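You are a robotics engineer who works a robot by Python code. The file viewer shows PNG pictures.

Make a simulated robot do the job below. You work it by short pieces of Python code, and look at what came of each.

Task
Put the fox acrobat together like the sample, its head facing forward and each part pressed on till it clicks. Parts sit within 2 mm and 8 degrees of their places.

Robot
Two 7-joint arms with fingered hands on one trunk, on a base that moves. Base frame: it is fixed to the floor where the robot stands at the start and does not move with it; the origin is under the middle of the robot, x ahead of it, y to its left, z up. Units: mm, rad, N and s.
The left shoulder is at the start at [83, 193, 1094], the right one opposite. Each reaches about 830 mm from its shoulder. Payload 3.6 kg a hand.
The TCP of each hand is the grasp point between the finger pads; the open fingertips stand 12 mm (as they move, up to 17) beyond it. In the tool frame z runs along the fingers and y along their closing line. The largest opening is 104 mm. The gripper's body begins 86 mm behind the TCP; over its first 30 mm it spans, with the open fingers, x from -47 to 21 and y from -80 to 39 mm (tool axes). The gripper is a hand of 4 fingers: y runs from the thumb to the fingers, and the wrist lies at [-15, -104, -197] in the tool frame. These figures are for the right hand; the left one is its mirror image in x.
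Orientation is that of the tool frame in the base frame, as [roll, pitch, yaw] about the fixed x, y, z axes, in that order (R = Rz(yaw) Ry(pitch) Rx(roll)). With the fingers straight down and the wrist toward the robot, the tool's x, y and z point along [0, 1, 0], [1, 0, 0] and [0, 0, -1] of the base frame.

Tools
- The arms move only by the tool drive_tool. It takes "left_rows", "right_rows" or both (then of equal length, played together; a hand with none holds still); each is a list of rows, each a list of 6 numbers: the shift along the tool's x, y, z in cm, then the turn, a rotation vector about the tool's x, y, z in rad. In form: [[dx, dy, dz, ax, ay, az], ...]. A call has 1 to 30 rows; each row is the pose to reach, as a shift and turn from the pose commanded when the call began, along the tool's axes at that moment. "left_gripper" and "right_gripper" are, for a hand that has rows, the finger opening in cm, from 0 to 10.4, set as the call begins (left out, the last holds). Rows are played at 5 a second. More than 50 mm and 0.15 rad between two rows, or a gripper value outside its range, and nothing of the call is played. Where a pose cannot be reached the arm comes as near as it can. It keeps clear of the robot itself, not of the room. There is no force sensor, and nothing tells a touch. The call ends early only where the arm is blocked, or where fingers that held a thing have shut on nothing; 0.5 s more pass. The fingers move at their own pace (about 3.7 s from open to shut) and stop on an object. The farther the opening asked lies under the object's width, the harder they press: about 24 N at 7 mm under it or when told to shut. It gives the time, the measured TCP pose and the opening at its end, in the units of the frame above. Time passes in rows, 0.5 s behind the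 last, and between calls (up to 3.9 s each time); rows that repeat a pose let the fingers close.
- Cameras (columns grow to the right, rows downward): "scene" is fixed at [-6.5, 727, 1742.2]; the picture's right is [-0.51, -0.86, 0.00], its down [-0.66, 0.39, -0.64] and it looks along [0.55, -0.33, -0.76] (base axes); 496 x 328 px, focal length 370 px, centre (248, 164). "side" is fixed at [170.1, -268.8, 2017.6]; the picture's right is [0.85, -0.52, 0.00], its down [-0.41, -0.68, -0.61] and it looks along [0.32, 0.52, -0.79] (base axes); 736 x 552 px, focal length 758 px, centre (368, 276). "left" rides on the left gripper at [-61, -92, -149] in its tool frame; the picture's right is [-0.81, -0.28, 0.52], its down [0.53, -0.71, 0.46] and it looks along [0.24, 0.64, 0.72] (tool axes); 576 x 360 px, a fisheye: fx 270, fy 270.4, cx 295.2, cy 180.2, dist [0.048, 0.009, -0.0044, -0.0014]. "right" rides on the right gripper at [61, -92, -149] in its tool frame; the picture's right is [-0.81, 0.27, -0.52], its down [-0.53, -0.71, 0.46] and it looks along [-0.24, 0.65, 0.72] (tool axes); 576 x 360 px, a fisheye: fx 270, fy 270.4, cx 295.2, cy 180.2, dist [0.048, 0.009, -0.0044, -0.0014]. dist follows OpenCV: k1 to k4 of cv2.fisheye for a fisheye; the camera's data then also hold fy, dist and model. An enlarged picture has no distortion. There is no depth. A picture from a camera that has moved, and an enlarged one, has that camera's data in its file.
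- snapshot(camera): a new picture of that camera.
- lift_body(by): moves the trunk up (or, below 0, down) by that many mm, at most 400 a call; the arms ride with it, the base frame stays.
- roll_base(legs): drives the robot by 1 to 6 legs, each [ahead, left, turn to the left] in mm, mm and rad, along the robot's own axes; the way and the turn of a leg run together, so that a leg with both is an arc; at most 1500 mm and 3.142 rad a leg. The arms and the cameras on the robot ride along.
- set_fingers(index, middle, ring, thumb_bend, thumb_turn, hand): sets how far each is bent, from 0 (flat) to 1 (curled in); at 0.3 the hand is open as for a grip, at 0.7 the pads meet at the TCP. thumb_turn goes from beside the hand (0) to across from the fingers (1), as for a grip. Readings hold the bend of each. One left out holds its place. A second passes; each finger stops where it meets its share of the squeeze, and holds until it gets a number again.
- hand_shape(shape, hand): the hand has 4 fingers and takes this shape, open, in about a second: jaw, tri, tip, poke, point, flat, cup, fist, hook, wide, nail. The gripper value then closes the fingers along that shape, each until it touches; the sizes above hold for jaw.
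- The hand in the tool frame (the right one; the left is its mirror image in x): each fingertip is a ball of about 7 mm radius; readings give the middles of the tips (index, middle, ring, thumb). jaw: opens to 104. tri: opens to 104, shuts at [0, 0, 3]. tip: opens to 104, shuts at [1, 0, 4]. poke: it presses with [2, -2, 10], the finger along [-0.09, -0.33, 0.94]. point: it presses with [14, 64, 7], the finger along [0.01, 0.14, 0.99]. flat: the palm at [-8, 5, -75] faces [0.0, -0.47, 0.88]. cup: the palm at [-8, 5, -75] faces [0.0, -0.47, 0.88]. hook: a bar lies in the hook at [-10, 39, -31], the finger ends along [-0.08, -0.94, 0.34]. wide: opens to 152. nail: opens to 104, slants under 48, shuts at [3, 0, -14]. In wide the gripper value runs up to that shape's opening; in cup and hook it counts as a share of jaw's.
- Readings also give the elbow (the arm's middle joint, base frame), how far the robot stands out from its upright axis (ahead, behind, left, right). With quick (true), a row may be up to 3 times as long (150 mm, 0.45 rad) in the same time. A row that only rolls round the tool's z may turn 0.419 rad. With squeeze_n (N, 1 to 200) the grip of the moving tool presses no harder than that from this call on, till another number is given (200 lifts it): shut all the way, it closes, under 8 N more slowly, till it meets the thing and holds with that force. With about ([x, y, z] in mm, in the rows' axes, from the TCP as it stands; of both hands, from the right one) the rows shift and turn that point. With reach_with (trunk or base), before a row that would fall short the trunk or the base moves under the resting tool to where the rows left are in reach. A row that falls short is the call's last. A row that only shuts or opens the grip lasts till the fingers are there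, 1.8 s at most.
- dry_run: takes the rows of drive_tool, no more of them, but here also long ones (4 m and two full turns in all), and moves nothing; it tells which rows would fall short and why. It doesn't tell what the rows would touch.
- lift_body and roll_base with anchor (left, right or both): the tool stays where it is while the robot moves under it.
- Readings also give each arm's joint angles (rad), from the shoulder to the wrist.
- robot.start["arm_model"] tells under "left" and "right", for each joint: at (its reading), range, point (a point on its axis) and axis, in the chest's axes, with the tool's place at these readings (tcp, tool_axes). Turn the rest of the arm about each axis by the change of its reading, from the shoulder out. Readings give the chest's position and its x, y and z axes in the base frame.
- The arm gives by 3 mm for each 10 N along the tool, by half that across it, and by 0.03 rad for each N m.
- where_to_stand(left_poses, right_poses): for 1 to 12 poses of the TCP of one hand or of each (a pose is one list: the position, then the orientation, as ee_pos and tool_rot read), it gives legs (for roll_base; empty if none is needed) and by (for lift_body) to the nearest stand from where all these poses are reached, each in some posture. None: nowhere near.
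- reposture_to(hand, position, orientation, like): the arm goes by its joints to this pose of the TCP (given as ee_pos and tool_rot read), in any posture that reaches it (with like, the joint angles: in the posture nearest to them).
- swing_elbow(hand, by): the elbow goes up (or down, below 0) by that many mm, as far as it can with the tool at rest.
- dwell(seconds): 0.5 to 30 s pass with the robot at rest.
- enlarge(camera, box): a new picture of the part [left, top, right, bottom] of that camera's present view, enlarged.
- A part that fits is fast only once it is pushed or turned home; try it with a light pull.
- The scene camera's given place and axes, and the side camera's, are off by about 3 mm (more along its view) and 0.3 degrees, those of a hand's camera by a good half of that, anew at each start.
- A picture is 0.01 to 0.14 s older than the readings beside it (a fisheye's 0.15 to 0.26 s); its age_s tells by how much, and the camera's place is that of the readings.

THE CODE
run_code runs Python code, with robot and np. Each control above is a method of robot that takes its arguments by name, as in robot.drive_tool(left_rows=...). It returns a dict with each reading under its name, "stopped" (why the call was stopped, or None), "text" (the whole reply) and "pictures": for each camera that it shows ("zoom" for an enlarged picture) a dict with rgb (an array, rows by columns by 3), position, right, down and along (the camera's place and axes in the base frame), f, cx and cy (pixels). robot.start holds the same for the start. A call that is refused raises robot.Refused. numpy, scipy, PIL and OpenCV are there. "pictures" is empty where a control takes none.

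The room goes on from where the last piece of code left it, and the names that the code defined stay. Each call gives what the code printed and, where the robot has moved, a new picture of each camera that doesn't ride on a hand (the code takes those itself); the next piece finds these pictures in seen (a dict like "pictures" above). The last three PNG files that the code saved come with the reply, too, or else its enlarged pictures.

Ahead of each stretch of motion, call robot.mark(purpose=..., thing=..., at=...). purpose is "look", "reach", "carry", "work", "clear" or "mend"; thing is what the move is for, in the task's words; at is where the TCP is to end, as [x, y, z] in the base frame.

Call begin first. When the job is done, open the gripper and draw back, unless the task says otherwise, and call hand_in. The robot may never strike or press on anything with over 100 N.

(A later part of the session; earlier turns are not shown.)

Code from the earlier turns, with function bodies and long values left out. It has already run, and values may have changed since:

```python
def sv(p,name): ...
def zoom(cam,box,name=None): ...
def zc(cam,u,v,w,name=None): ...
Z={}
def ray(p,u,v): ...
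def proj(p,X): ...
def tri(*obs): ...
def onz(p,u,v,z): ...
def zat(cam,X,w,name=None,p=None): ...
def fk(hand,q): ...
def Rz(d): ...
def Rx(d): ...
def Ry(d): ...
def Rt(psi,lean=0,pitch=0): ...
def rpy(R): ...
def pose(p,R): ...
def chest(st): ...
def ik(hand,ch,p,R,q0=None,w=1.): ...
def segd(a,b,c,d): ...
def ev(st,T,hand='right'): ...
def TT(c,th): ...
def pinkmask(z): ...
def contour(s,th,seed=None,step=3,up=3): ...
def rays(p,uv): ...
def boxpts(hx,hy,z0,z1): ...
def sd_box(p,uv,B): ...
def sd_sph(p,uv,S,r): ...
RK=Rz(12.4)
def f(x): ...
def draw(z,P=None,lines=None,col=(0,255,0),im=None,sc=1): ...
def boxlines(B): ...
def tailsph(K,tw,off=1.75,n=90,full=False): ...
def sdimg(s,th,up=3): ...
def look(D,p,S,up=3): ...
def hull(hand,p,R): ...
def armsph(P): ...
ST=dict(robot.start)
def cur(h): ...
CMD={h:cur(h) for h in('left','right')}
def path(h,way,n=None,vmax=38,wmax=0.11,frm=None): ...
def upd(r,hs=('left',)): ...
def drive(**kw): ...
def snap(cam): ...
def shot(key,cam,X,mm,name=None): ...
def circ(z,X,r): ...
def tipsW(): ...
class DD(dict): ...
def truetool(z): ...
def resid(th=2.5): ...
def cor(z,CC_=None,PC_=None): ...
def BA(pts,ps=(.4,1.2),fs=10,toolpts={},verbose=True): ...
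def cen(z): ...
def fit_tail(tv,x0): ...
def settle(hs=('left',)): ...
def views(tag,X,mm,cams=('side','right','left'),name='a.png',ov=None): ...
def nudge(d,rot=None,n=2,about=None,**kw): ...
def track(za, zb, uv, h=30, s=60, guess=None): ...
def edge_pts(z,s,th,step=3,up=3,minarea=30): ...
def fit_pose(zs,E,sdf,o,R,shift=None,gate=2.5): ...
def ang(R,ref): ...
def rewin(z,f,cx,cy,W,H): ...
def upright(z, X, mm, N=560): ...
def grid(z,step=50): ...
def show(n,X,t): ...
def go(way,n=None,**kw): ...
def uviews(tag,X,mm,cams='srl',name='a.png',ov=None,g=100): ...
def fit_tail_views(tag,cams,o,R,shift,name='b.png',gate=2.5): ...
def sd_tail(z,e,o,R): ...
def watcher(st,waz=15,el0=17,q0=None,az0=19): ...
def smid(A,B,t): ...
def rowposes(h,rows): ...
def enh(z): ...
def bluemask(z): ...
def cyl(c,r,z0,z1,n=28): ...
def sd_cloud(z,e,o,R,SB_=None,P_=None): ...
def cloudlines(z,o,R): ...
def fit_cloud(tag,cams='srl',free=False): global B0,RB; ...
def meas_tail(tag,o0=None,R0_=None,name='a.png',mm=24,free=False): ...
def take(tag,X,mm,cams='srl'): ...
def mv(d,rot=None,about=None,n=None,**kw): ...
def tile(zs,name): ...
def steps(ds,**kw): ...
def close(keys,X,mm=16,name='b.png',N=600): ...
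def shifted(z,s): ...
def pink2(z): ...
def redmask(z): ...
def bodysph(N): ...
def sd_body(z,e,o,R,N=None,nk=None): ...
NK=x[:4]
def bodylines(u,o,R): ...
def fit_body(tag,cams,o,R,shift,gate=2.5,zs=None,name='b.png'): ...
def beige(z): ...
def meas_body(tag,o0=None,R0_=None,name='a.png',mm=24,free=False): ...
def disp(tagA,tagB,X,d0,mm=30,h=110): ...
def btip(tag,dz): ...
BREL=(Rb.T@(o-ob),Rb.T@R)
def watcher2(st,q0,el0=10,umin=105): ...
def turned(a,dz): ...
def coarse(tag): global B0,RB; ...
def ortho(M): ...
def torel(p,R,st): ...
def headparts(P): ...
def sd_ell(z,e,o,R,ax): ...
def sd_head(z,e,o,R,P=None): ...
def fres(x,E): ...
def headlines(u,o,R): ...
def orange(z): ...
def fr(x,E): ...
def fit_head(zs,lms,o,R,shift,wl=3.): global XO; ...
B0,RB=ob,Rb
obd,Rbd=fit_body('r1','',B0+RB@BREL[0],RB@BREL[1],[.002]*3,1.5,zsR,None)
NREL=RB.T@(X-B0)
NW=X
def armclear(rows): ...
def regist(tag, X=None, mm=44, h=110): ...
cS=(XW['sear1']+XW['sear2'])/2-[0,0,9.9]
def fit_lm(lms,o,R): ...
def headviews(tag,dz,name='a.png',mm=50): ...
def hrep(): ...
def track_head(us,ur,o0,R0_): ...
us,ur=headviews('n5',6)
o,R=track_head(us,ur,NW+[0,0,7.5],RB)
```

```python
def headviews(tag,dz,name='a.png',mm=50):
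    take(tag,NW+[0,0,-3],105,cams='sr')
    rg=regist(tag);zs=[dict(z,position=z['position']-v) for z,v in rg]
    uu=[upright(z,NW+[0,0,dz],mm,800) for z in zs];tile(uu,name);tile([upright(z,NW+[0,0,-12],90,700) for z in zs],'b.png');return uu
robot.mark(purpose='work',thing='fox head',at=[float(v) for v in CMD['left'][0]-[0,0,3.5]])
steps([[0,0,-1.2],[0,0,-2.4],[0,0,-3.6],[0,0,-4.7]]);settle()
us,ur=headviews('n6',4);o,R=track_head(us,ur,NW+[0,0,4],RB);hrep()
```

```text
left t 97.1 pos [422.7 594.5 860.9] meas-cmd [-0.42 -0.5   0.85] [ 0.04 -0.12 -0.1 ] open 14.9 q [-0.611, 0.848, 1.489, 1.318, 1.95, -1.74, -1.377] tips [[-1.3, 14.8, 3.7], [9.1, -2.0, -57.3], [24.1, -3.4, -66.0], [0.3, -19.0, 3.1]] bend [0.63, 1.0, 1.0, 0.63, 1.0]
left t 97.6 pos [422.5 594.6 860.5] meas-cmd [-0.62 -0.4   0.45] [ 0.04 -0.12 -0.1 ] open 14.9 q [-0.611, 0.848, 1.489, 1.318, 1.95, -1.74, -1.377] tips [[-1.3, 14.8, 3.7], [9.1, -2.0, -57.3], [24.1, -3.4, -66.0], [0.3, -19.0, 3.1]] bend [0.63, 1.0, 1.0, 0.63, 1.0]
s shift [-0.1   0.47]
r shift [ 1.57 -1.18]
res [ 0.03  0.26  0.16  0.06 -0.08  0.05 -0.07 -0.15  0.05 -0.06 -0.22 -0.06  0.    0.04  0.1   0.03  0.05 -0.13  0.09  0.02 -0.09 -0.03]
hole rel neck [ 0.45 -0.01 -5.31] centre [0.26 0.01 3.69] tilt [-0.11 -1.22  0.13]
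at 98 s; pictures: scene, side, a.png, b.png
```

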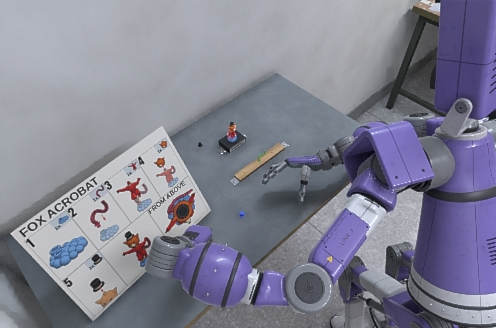

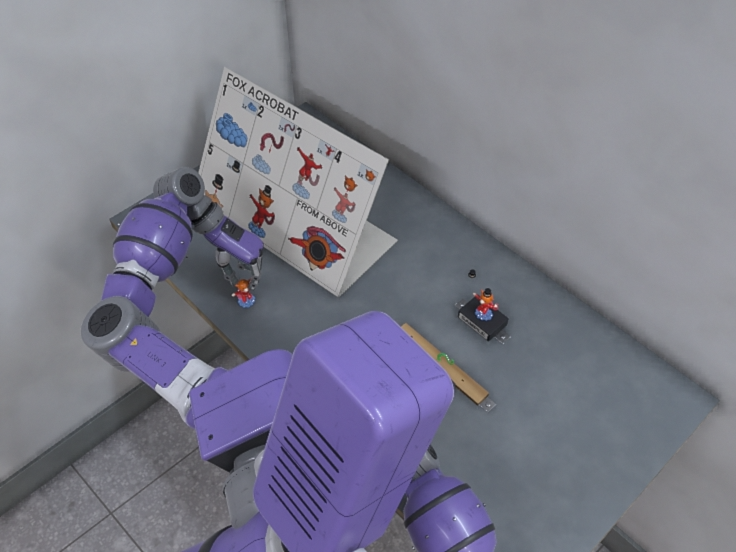

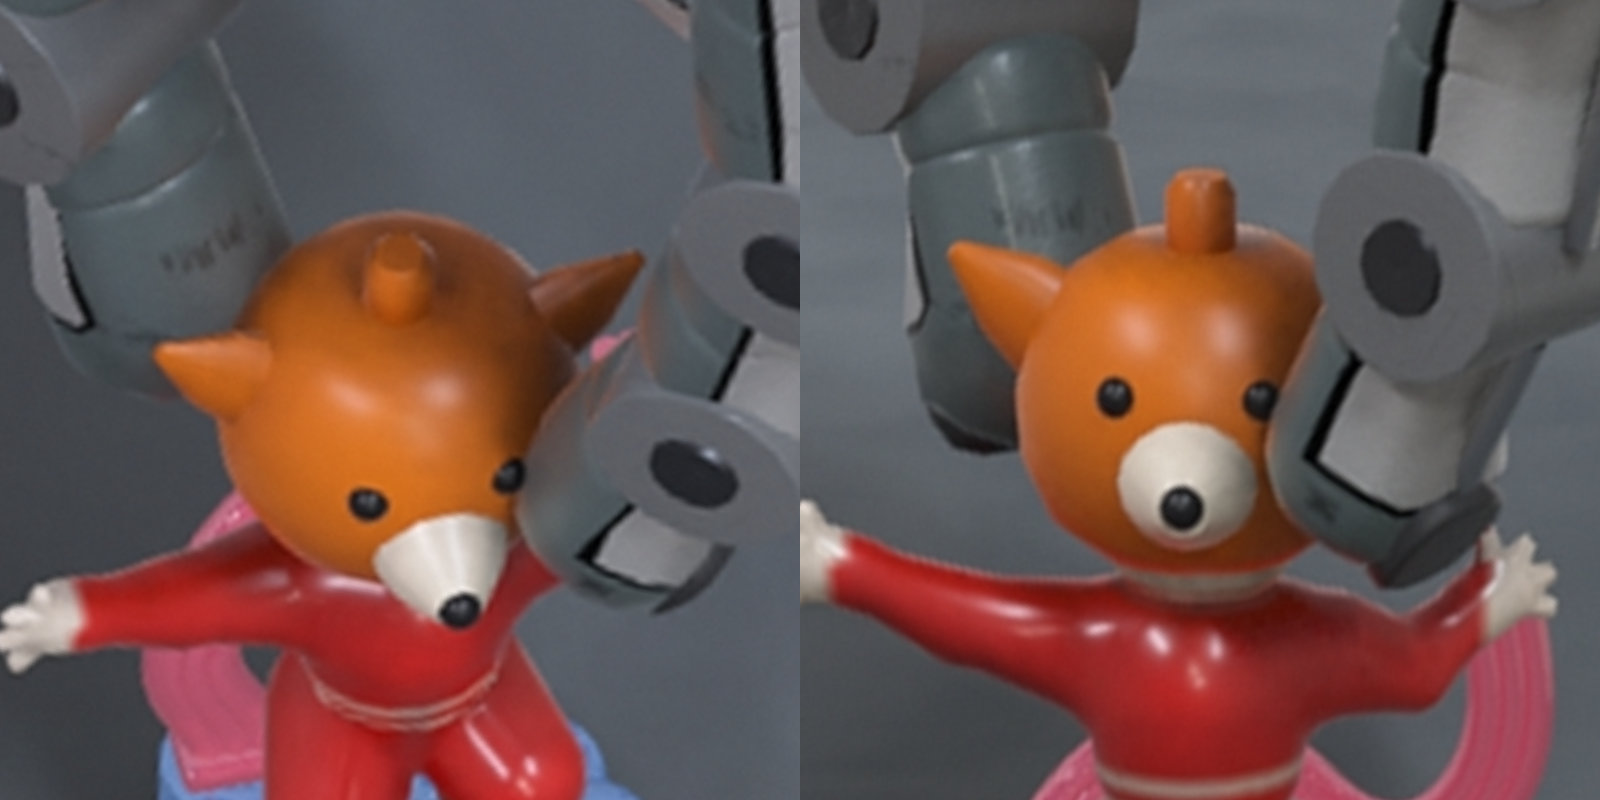

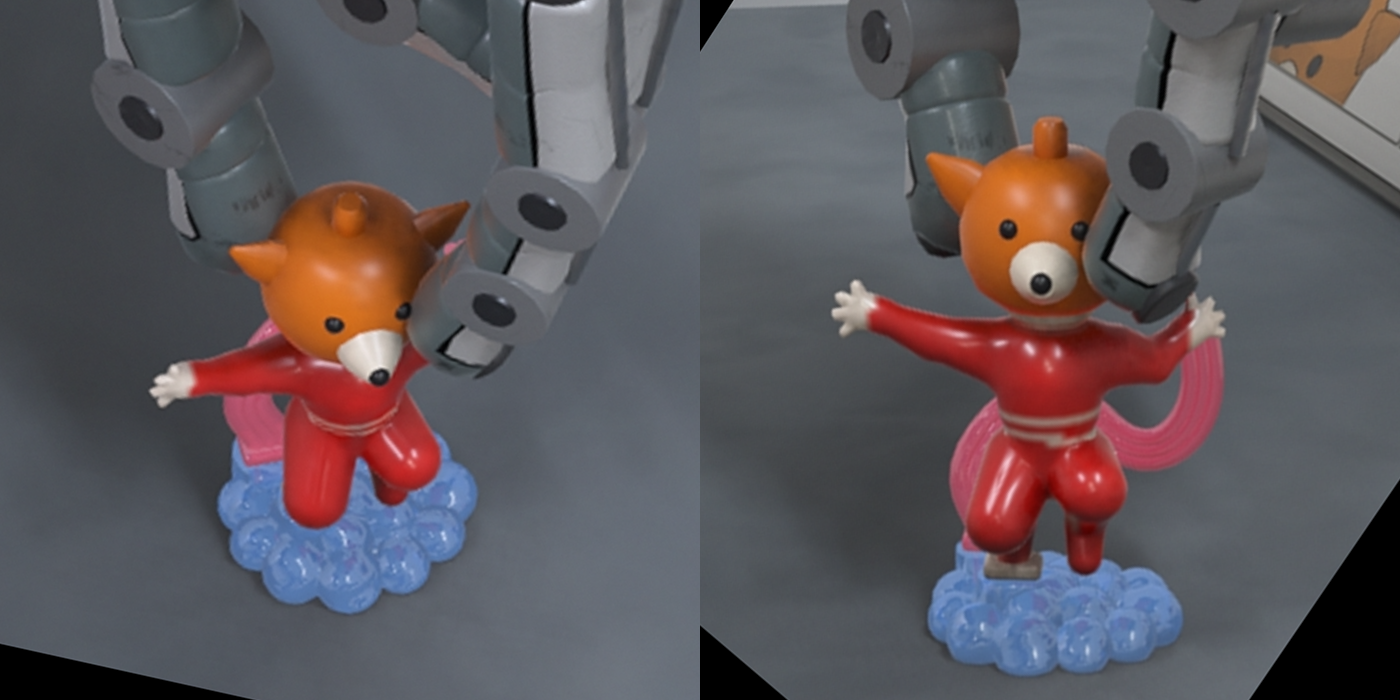

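```python
zs=[cor(Z['samp_'+c]) for c in 'sclr']
o0=cS-[0,0,3.6]-RK@NREL+RK@BREL[0]
osb,Rsb=fit_body('samp','',o0,RK@BREL[1],[.02]*4,1.5,zs,None)
print('sample: head centre over model neck',RK.T@(cS-(osb+Rsb@NK[:3])),'over knees',RK.T@(cS-(osb+Rsb@[-3,-5,18])),ang(Rsb,RK))
steps([[0,0,-1],[0,0,-2],[0,0,-2.6]]);settle()
us,ur=headviews('n7',4);o,R=track_head(us,ur,NW+[0,0,3.6],RB);hrep()
print('mine',RB.T@(o-(obd+Rbd@NK[:3])),RB.T@(o-(obd+Rbd@[-3,-5,18])))
```

```text
fit rms 0.146 [221, 66, 67, 123] shifts [-0.07  0.   -0.   -0.01 -0.02  0.01  0.03  0.02]
sample: head centre over model neck [0.39 0.04 3.77] over knees [ 3.02 -0.46 26.42] [-3.03 -0.52 -0.09]
left t 98.4 pos [424.5 595.  860.4] meas-cmd [ 1.38 -0.    2.95] [-0.04 -0.28 -0.02] open 15.4 q [-0.609, 0.846, 1.485, 1.318, 1.948, -1.738, -1.379] tips [[-0.6, 13.6, 4.7], [9.1, -2.0, -57.3], [24.1, -3.4, -66.0], [0.3, -19.0, 3.1]] bend [0.63, 1.0, 1.0, 0.62, 1.0]
left t 98.9 pos [424.5 595.  860.5] meas-cmd [ 1.38 -0.    3.05] [-0.04 -0.28 -0.02] open 15.4 q [-0.609, 0.846, 1.485, 1.318, 1.948, -1.738, -1.379] tips [[-0.6, 13.6, 4.7], [9.1, -2.0, -57.3], [24.1, -3.4, -66.0], [0.3, -19.0, 3.1]] bend [0.63, 1.0, 1.0, 0.62, 1.0]
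s shift [0.05 0.63]
r shift [ 1.64 -1.05]
res [ 0.04  0.29  0.23  0.06 -0.01 -0.06 -0.07 -0.14  0.06 -0.05 -0.26 -0.06  0.    0.1   0.08  0.03  0.04 -0.15  0.08  0.02 -0.18 -0.03]
hole rel neck [ 0.39  0.1  -5.38] centre [0.22 0.05 3.61] tilt [ 0.32 -1.12  0.42]
mine [ 0.09 -0.04  4.07] [ 2.92 -0.53 26.7 ]
at 99 s; pictures: scene, side, a.png, b.png
```

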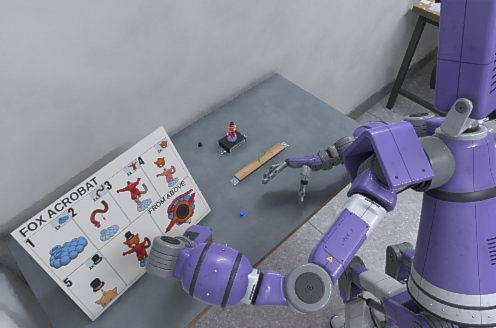

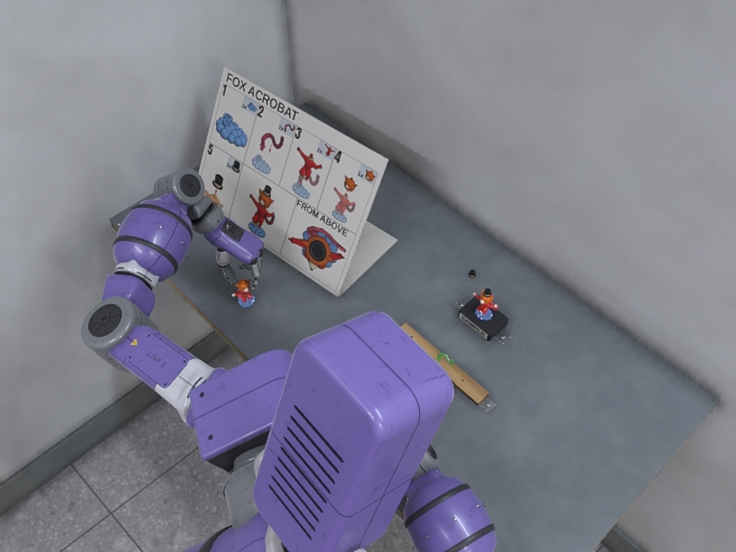

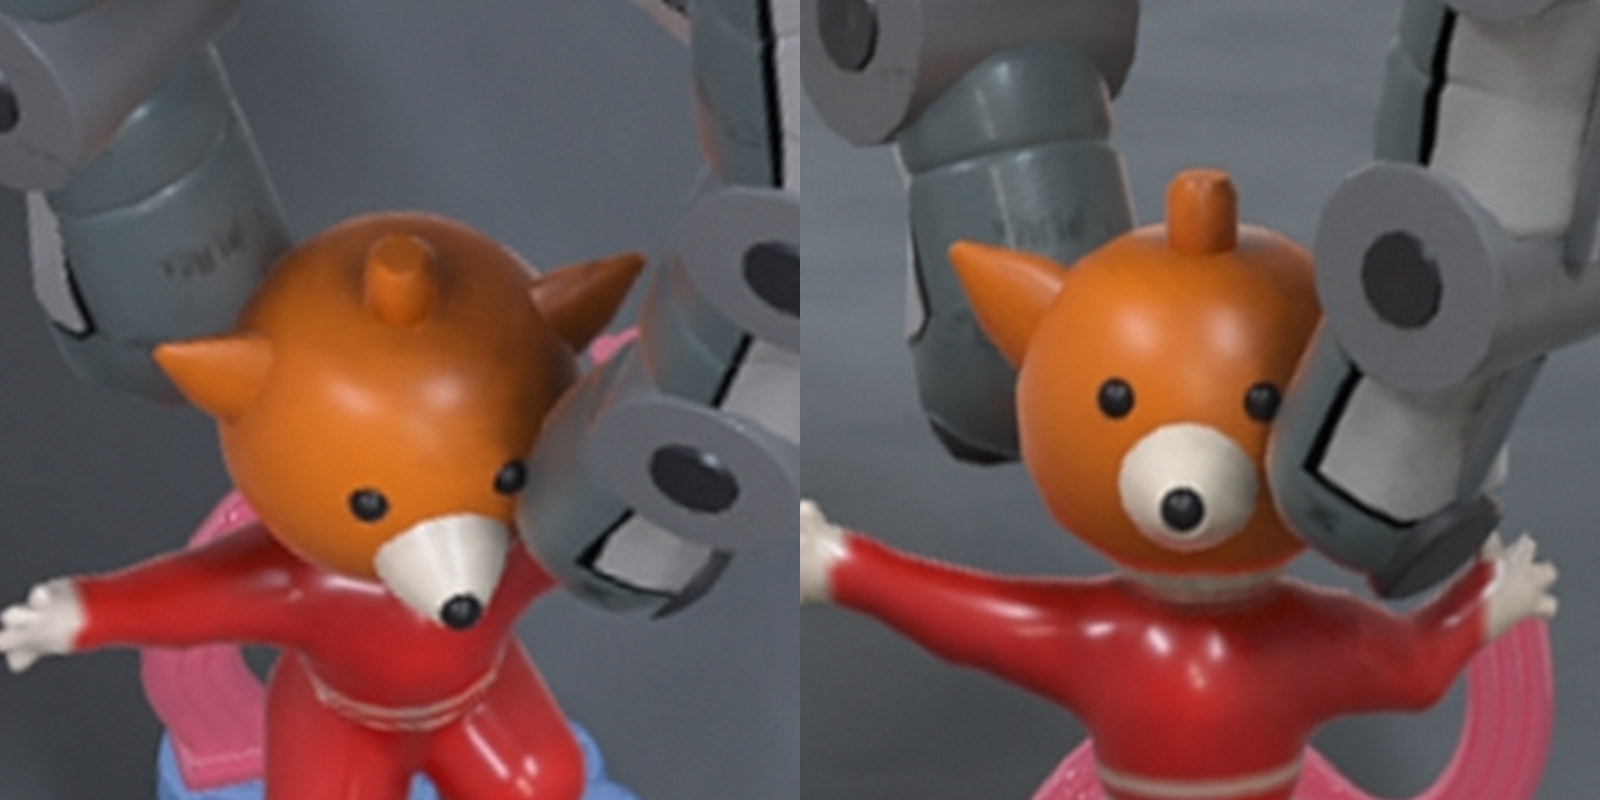

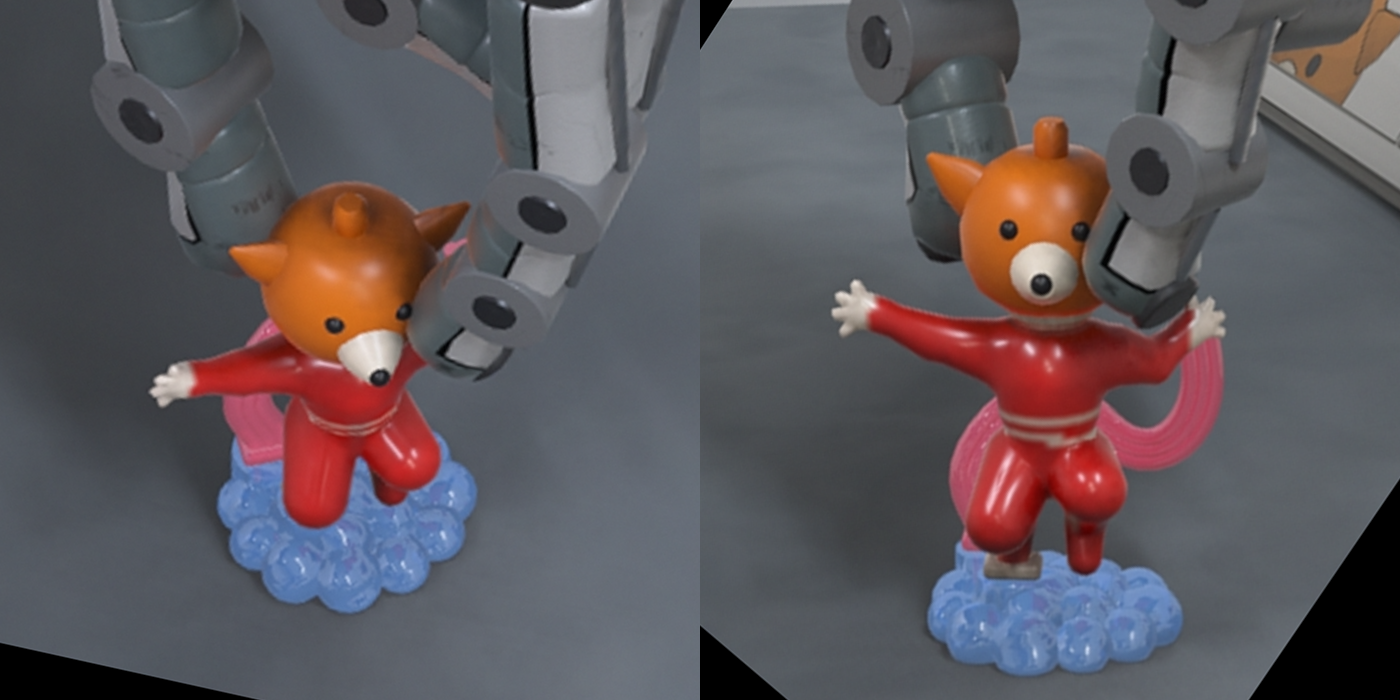

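```python
import inspect
print(CMD)
print(cur('left'))
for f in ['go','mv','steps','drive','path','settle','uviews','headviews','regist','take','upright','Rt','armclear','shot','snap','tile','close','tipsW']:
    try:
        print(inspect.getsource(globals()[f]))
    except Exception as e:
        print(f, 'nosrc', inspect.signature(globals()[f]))
print({k:v for k,v in ST.items() if k not in ('pictures','text')})
```

```text
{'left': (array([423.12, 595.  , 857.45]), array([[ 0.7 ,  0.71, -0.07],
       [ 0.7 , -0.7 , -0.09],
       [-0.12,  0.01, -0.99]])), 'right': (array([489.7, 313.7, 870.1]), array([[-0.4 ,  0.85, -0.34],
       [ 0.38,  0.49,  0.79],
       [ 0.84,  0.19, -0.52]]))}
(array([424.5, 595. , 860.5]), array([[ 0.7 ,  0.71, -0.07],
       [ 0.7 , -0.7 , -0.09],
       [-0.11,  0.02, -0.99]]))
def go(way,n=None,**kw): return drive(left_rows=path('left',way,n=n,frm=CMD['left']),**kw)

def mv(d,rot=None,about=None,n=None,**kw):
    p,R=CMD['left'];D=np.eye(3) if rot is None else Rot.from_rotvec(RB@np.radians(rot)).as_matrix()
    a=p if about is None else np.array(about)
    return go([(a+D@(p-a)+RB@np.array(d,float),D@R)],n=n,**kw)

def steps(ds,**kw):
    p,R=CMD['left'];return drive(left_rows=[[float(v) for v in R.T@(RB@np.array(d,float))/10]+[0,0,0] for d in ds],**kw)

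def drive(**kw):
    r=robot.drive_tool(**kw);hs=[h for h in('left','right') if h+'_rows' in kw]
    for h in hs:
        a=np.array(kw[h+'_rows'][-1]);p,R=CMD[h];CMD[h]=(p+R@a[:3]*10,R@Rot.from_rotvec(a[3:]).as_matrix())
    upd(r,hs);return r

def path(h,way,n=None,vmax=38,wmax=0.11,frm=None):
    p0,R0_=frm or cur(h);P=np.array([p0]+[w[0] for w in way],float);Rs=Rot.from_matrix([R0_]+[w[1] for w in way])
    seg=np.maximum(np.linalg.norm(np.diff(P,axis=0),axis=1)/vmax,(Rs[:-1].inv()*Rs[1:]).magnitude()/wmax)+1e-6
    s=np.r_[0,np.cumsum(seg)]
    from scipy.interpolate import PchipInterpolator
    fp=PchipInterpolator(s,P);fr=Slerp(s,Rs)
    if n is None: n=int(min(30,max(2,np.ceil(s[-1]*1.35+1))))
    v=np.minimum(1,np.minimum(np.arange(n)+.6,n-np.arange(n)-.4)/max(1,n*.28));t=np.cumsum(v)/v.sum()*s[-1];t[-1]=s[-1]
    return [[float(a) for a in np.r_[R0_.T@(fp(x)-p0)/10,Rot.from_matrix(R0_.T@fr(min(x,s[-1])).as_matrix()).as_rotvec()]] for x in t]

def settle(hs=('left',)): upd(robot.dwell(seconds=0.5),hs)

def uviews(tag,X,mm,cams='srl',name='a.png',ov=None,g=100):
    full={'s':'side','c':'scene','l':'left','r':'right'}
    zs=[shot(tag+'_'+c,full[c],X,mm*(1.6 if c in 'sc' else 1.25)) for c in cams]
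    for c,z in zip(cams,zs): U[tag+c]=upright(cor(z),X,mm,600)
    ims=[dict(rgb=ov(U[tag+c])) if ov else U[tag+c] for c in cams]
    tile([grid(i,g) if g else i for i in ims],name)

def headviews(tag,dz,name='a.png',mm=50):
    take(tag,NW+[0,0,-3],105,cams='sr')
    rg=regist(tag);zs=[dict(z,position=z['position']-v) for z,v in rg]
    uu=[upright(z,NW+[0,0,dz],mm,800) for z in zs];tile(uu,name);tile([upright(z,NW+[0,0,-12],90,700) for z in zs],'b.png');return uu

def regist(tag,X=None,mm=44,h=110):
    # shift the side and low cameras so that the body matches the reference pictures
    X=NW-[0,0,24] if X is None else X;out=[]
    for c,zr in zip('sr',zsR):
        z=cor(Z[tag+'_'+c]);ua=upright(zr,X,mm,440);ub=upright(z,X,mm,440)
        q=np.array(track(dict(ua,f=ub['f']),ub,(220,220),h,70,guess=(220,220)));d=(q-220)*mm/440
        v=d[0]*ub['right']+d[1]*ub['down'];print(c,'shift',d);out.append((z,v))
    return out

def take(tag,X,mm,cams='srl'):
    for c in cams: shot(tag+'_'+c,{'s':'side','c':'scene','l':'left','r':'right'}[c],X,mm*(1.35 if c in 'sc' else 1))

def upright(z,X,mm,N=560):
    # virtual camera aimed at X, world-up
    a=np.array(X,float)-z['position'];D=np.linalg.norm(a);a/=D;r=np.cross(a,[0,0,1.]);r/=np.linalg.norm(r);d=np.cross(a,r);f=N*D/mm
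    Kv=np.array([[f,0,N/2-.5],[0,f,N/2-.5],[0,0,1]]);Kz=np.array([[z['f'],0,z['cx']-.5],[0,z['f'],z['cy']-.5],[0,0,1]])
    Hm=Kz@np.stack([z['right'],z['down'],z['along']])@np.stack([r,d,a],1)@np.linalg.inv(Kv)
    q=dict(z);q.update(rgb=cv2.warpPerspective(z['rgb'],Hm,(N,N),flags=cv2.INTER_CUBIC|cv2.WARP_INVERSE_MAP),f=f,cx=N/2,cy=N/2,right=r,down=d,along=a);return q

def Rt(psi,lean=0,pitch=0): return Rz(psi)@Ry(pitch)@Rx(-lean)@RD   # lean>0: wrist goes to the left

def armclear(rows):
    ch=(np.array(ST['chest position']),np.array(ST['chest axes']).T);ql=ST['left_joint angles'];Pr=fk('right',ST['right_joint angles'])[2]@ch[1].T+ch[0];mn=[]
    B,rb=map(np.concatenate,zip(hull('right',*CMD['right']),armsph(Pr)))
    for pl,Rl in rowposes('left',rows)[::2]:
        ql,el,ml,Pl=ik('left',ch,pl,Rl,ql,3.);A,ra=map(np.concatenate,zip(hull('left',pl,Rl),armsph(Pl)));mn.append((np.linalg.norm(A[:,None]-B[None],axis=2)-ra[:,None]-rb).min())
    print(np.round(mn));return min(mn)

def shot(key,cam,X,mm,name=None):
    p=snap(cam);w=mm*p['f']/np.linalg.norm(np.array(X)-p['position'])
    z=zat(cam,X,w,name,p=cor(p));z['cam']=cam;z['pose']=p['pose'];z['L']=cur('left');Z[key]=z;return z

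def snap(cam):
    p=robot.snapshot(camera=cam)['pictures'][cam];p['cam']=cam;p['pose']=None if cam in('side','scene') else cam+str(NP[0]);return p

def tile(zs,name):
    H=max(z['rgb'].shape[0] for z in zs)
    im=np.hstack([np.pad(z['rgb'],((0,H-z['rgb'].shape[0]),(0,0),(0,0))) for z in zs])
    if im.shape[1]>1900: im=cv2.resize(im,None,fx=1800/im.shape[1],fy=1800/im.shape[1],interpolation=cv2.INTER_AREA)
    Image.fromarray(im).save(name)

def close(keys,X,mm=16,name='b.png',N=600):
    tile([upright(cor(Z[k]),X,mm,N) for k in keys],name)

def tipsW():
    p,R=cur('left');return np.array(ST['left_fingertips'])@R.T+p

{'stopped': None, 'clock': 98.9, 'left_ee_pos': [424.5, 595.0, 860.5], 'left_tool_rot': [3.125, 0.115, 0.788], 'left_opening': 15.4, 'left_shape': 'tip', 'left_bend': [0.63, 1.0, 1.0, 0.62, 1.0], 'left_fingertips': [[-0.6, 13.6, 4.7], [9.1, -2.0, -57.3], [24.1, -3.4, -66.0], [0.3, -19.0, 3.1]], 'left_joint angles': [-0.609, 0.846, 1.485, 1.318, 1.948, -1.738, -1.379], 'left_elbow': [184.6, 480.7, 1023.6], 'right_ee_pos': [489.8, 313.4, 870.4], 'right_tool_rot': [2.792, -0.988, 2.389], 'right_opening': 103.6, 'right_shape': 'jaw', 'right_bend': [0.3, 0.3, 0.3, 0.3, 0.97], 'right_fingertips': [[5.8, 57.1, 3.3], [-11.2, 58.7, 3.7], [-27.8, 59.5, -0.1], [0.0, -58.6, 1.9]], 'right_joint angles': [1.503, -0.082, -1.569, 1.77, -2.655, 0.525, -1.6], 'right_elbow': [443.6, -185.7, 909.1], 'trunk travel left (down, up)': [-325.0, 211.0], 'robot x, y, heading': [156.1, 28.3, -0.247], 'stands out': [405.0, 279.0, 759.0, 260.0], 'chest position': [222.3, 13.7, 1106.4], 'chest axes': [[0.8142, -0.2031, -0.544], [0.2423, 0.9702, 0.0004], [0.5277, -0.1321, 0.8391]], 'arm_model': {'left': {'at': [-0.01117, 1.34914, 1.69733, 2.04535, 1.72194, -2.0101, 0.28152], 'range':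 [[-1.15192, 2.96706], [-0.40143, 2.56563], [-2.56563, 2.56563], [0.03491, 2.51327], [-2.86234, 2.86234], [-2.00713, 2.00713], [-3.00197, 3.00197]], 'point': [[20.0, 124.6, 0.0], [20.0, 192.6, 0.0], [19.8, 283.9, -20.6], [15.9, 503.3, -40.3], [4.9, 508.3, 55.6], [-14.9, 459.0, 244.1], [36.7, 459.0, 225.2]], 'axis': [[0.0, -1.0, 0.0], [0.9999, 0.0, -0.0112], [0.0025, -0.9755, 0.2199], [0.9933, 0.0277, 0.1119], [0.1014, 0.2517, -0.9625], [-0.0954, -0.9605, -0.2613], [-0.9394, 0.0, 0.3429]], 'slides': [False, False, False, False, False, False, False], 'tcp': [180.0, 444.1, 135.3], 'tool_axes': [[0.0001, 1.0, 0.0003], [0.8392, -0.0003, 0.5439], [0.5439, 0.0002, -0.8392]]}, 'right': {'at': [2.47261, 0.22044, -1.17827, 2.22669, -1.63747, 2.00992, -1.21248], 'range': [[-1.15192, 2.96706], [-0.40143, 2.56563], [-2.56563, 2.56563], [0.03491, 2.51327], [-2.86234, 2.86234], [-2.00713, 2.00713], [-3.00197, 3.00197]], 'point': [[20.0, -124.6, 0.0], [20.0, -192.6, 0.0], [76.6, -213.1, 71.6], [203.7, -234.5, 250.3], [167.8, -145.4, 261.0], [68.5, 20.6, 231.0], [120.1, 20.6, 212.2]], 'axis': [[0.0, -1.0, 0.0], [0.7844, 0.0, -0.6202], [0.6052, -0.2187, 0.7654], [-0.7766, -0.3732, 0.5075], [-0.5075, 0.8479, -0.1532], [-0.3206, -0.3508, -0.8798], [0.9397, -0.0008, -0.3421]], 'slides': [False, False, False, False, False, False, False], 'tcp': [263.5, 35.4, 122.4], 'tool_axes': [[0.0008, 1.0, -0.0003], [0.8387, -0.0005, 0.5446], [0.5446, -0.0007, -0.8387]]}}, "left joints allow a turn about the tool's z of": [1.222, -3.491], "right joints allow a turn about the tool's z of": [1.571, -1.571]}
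at 99 s; pictures: none, as the robot has not moved
```

```python
take('hp0',NW+[0,0,-15],110,cams='sr')
robot.mark(purpose='work',thing='fox head (light pull to check the click)',at=[float(v) for v in CMD['left'][0]+[0,0,7.5]])
r=steps([[0,0,2.5],[0,0,5],[0,0,7.5]]);settle()
take('hp1',NW+[0,0,-15],110,cams='sr')
print(cur('left'),ST['left_opening'])
tile([upright(cor(Z[k]),NW+[0,0,-15],95,700) for k in ['hp0_r','hp1_r']],'a.png')
tile([upright(cor(Z[k]),NW+[0,0,-15],95,700) for k in ['hp0_s','hp1_s']],'b.png')
```

```text
left t 99.9 pos [423.4 595.2 863.4] meas-cmd [ 0.28  0.19 -1.55] [-0.12 -0.2  -0.08] open 15.3 q [-0.635, 0.85, 1.497, 1.318, 1.967, -1.735, -1.377] tips [[-0.9, 15.2, 5.1], [9.1, -2.0, -57.3], [24.1, -3.4, -66.0], [0.3, -19.0, 3.1]] bend [0.63, 1.0, 1.0, 0.62, 1.0]
left t 100.4 pos [423.3 595.3 863.3] meas-cmd [ 0.18  0.29 -1.65] [-0.12 -0.2  -0.08] open 15.3 q [-0.635, 0.85, 1.496, 1.318, 1.967, -1.735, -1.377] tips [[-0.9, 15.2, 5.1], [9.1, -2.0, -57.3], [24.1, -3.4, -66.0], [0.3, -19.0, 3.1]] bend [0.63, 1.0, 1.0, 0.62, 1.0]
(array([423.3, 595.3, 863.3]), array([[ 0.7 ,  0.71, -0.07],
       [ 0.7 , -0.7 , -0.09],
       [-0.12,  0.02, -0.99]])) 15.3
at 100 s; pictures: scene, side, a.png, b.png
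```

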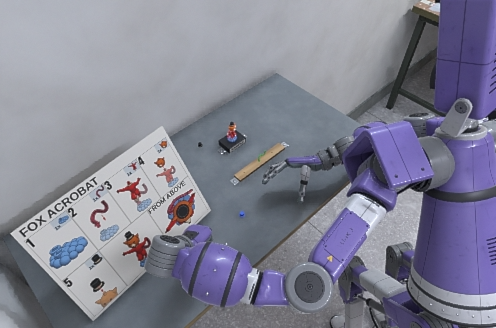

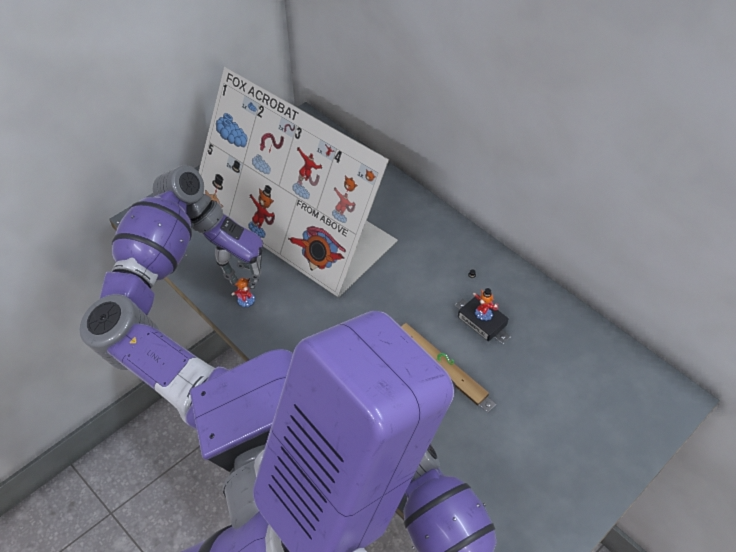

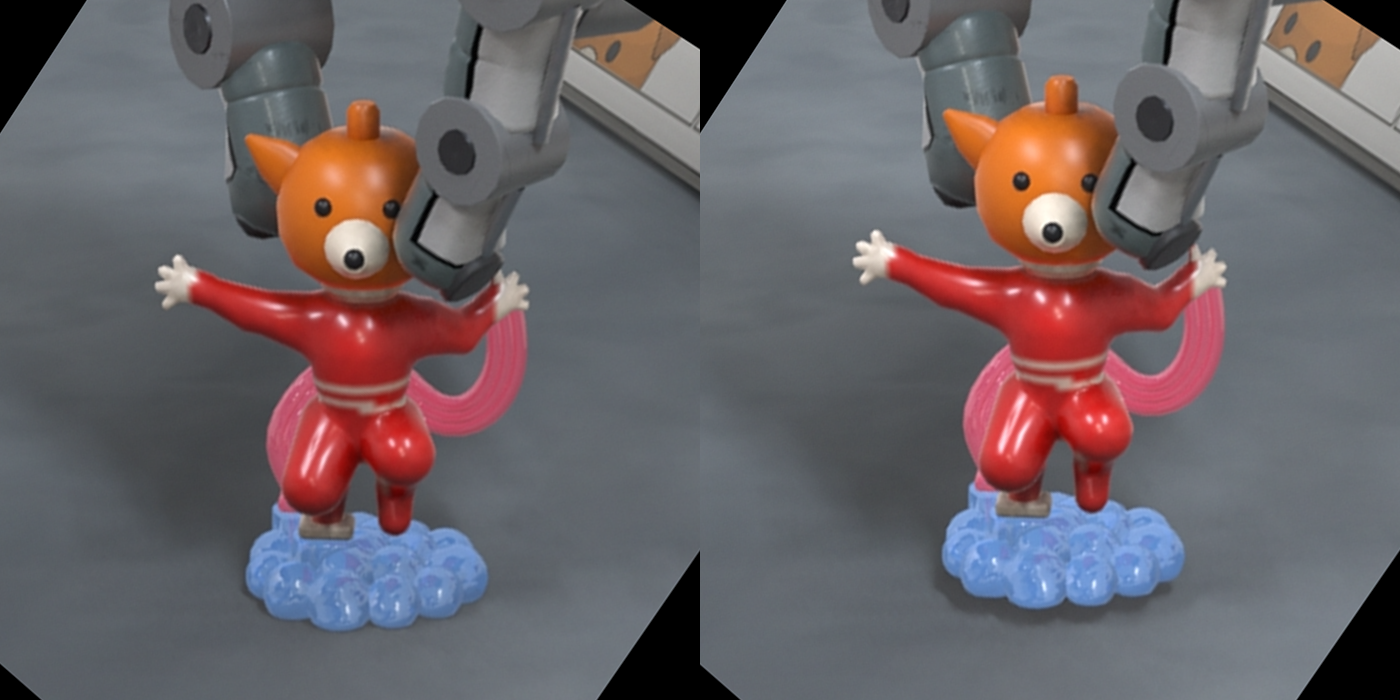

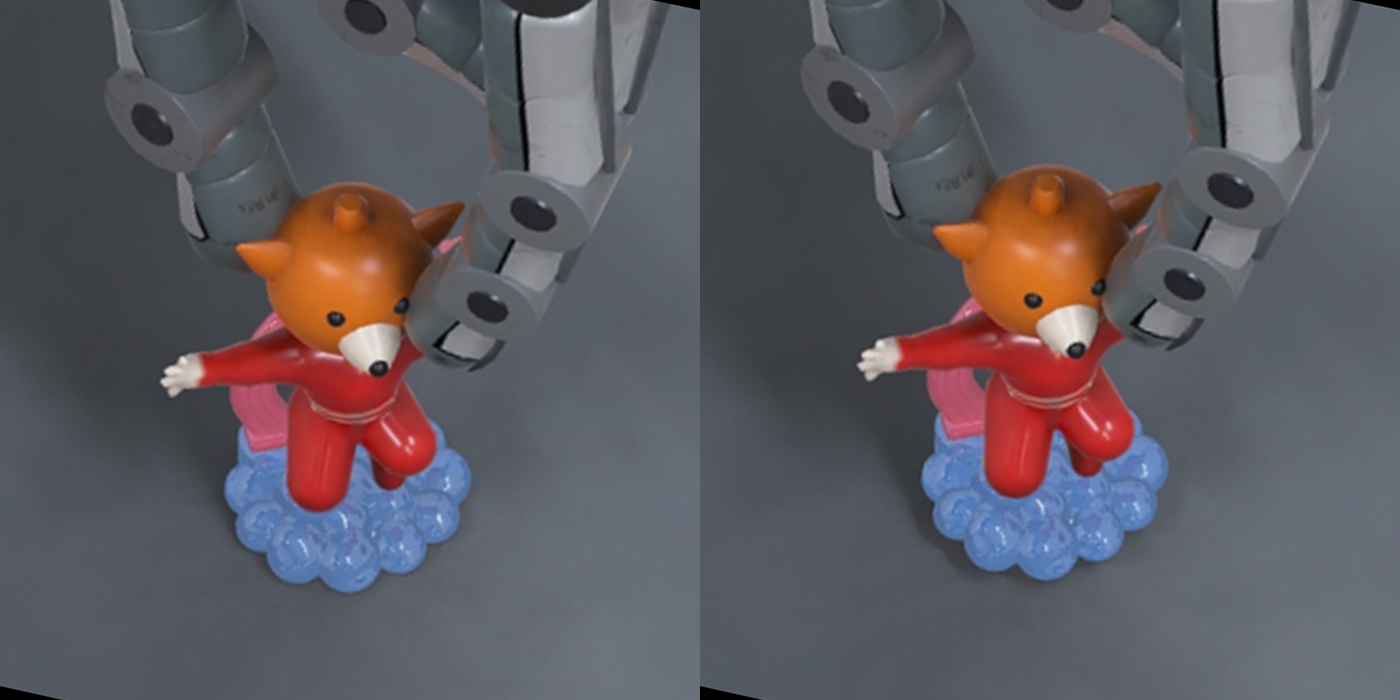

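```python
robot.mark(purpose='carry',thing='fox acrobat (set down after the pull)',at=[float(v) for v in CMD['left'][0]+[0,0,-3.6]])
r=steps([[0,0,-2.2],[0,0,-3.6]]);settle()
take('hp2',NW+[0,0,-15],110,cams='sr')
tile([upright(cor(Z[k]),NW+[0,0,-15],95,700) for k in ['hp0_r','hp2_r']],'a.png')
tile([upright(cor(Z[k]),NW+[0,0,-15],95,700) for k in ['hp0_s','hp2_s']],'b.png')
```

```text
left t 101.1 pos [424.  594.9 861.1] meas-cmd [ 0.88 -0.1  -0.25] [-0.12 -0.2  -0.08] open 15.3 q [-0.628, 0.848, 1.487, 1.318, 1.963, -1.73, -1.382] tips [[-0.9, 15.2, 5.1], [9.1, -2.0, -57.3], [24.1, -3.4, -66.0], [0.3, -19.0, 3.1]] bend [0.63, 1.0, 1.0, 0.62, 1.0]
left t 101.6 pos [424.  594.9 861.2] meas-cmd [ 0.88 -0.1  -0.15] [-0.12 -0.2  -0.08] open 15.3 q [-0.628, 0.848, 1.487, 1.318, 1.963, -1.73, -1.382] tips [[-0.9, 15.2, 5.1], [9.1, -2.0, -57.3], [24.1, -3.4, -66.0], [0.3, -19.0, 3.1]] bend [0.63, 1.0, 1.0, 0.63, 1.0]
at 102 s; pictures: scene, side, a.png, b.png
```

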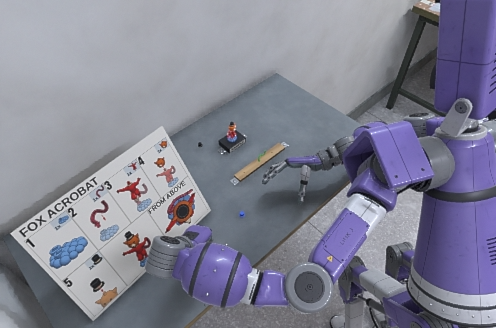

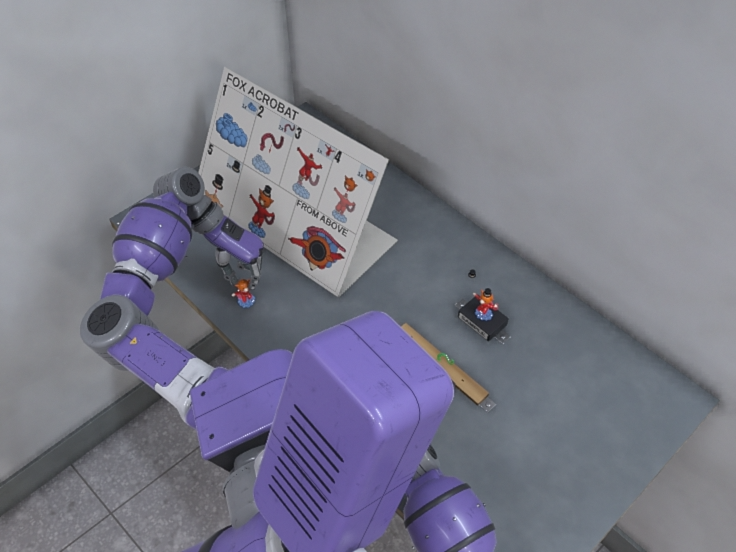

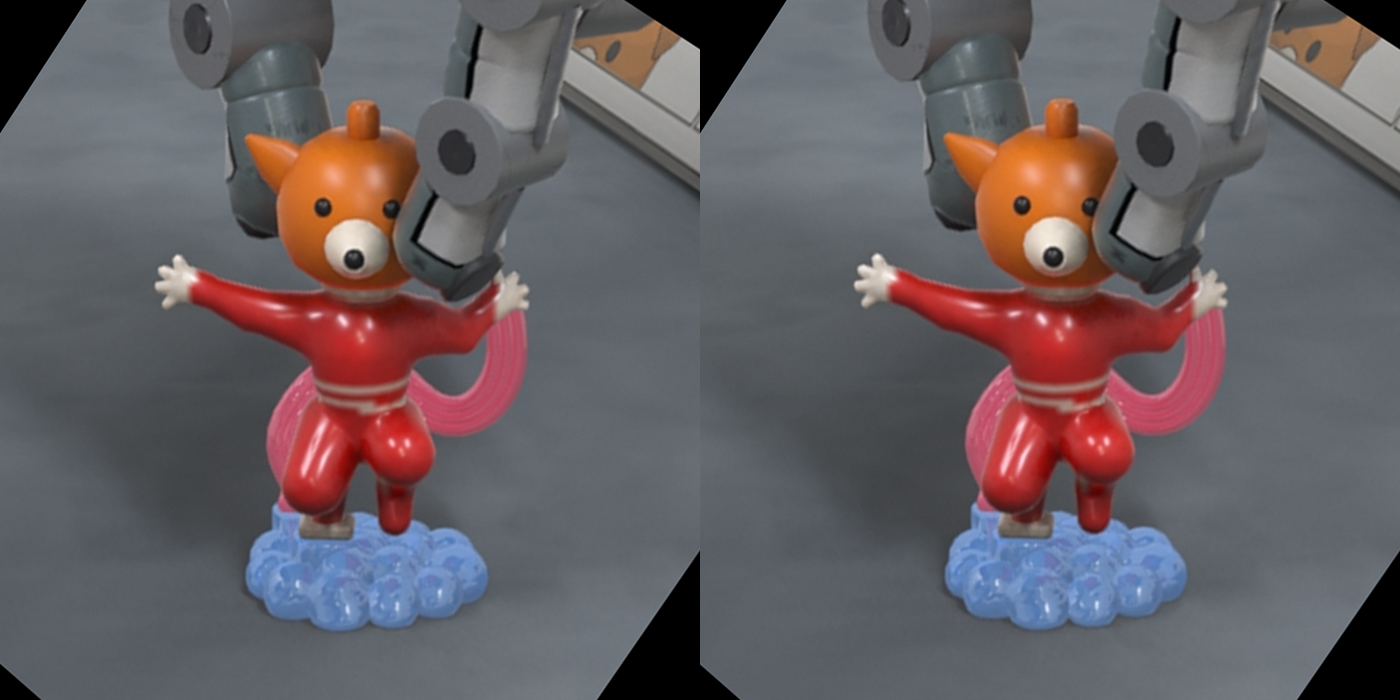

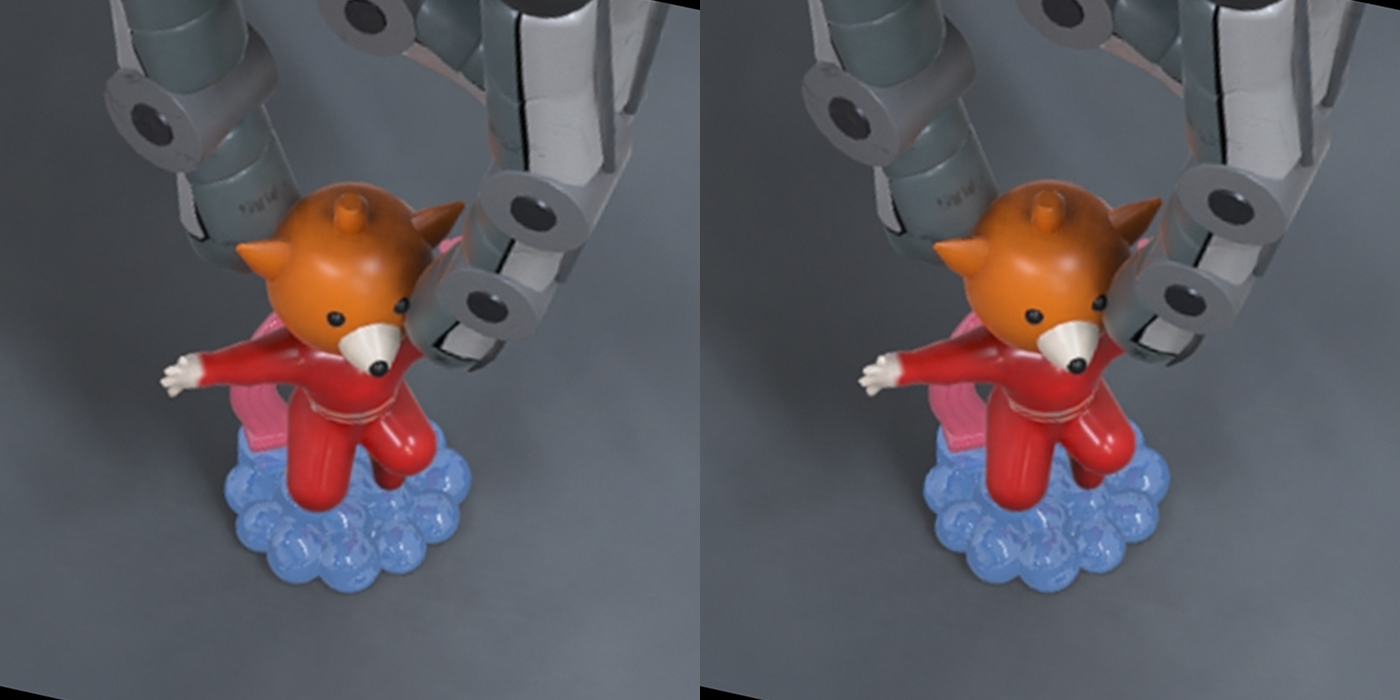

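```python
robot.mark(purpose='clear',thing='fox head',at=[float(v) for v in CMD['left'][0]+[0,0,55]])
r=drive(left_rows=[[0,0,0,0,0,0]],left_gripper=3.8);settle()
take('hp3',NW+[0,0,-5],130,cams='sr')
tile([upright(cor(Z[k]),NW+[0,0,-5],115,800) for k in ['hp3_s','hp3_r']],'a.png')
print(tipsW())
HT=np.array([839.1,417.1,806.])
uviews('hat0',HT,50,cams='src',name='b.png',g=0)
```

```text
left t 103.0 pos [424. 595. 861.] meas-cmd [ 0.88 -0.   -0.35] [-0.12 -0.2  -0.08] open 37.5 q [-0.628, 0.848, 1.487, 1.318, 1.963, -1.73, -1.382] tips [[-0.7, 26.1, 4.0], [9.3, -3.9, -47.6], [25.2, -7.1, -55.4], [-0.3, -28.3, 3.0]] bend [0.54, 0.94, 0.95, 0.55, 1.0]
left t 103.5 pos [424. 595. 861.] meas-cmd [ 0.88 -0.   -0.35] [-0.12 -0.2  -0.08] open 38.0 q [-0.628, 0.848, 1.487, 1.318, 1.963, -1.73, -1.382] tips [[-0.7, 27.0, 4.1], [9.5, -3.5, -46.7], [25.2, -7.1, -55.4], [-0.3, -28.3, 3.0]] bend [0.54, 0.93, 0.95, 0.55, 1.0]
[[442.38 575.1  857.46]
 [431.48 608.56 906.21]
 [440.55 622.96 912.95]
 [403.5  614.44 857.59]]
at 104 s; pictures: scene, side, a.png, b.png
```

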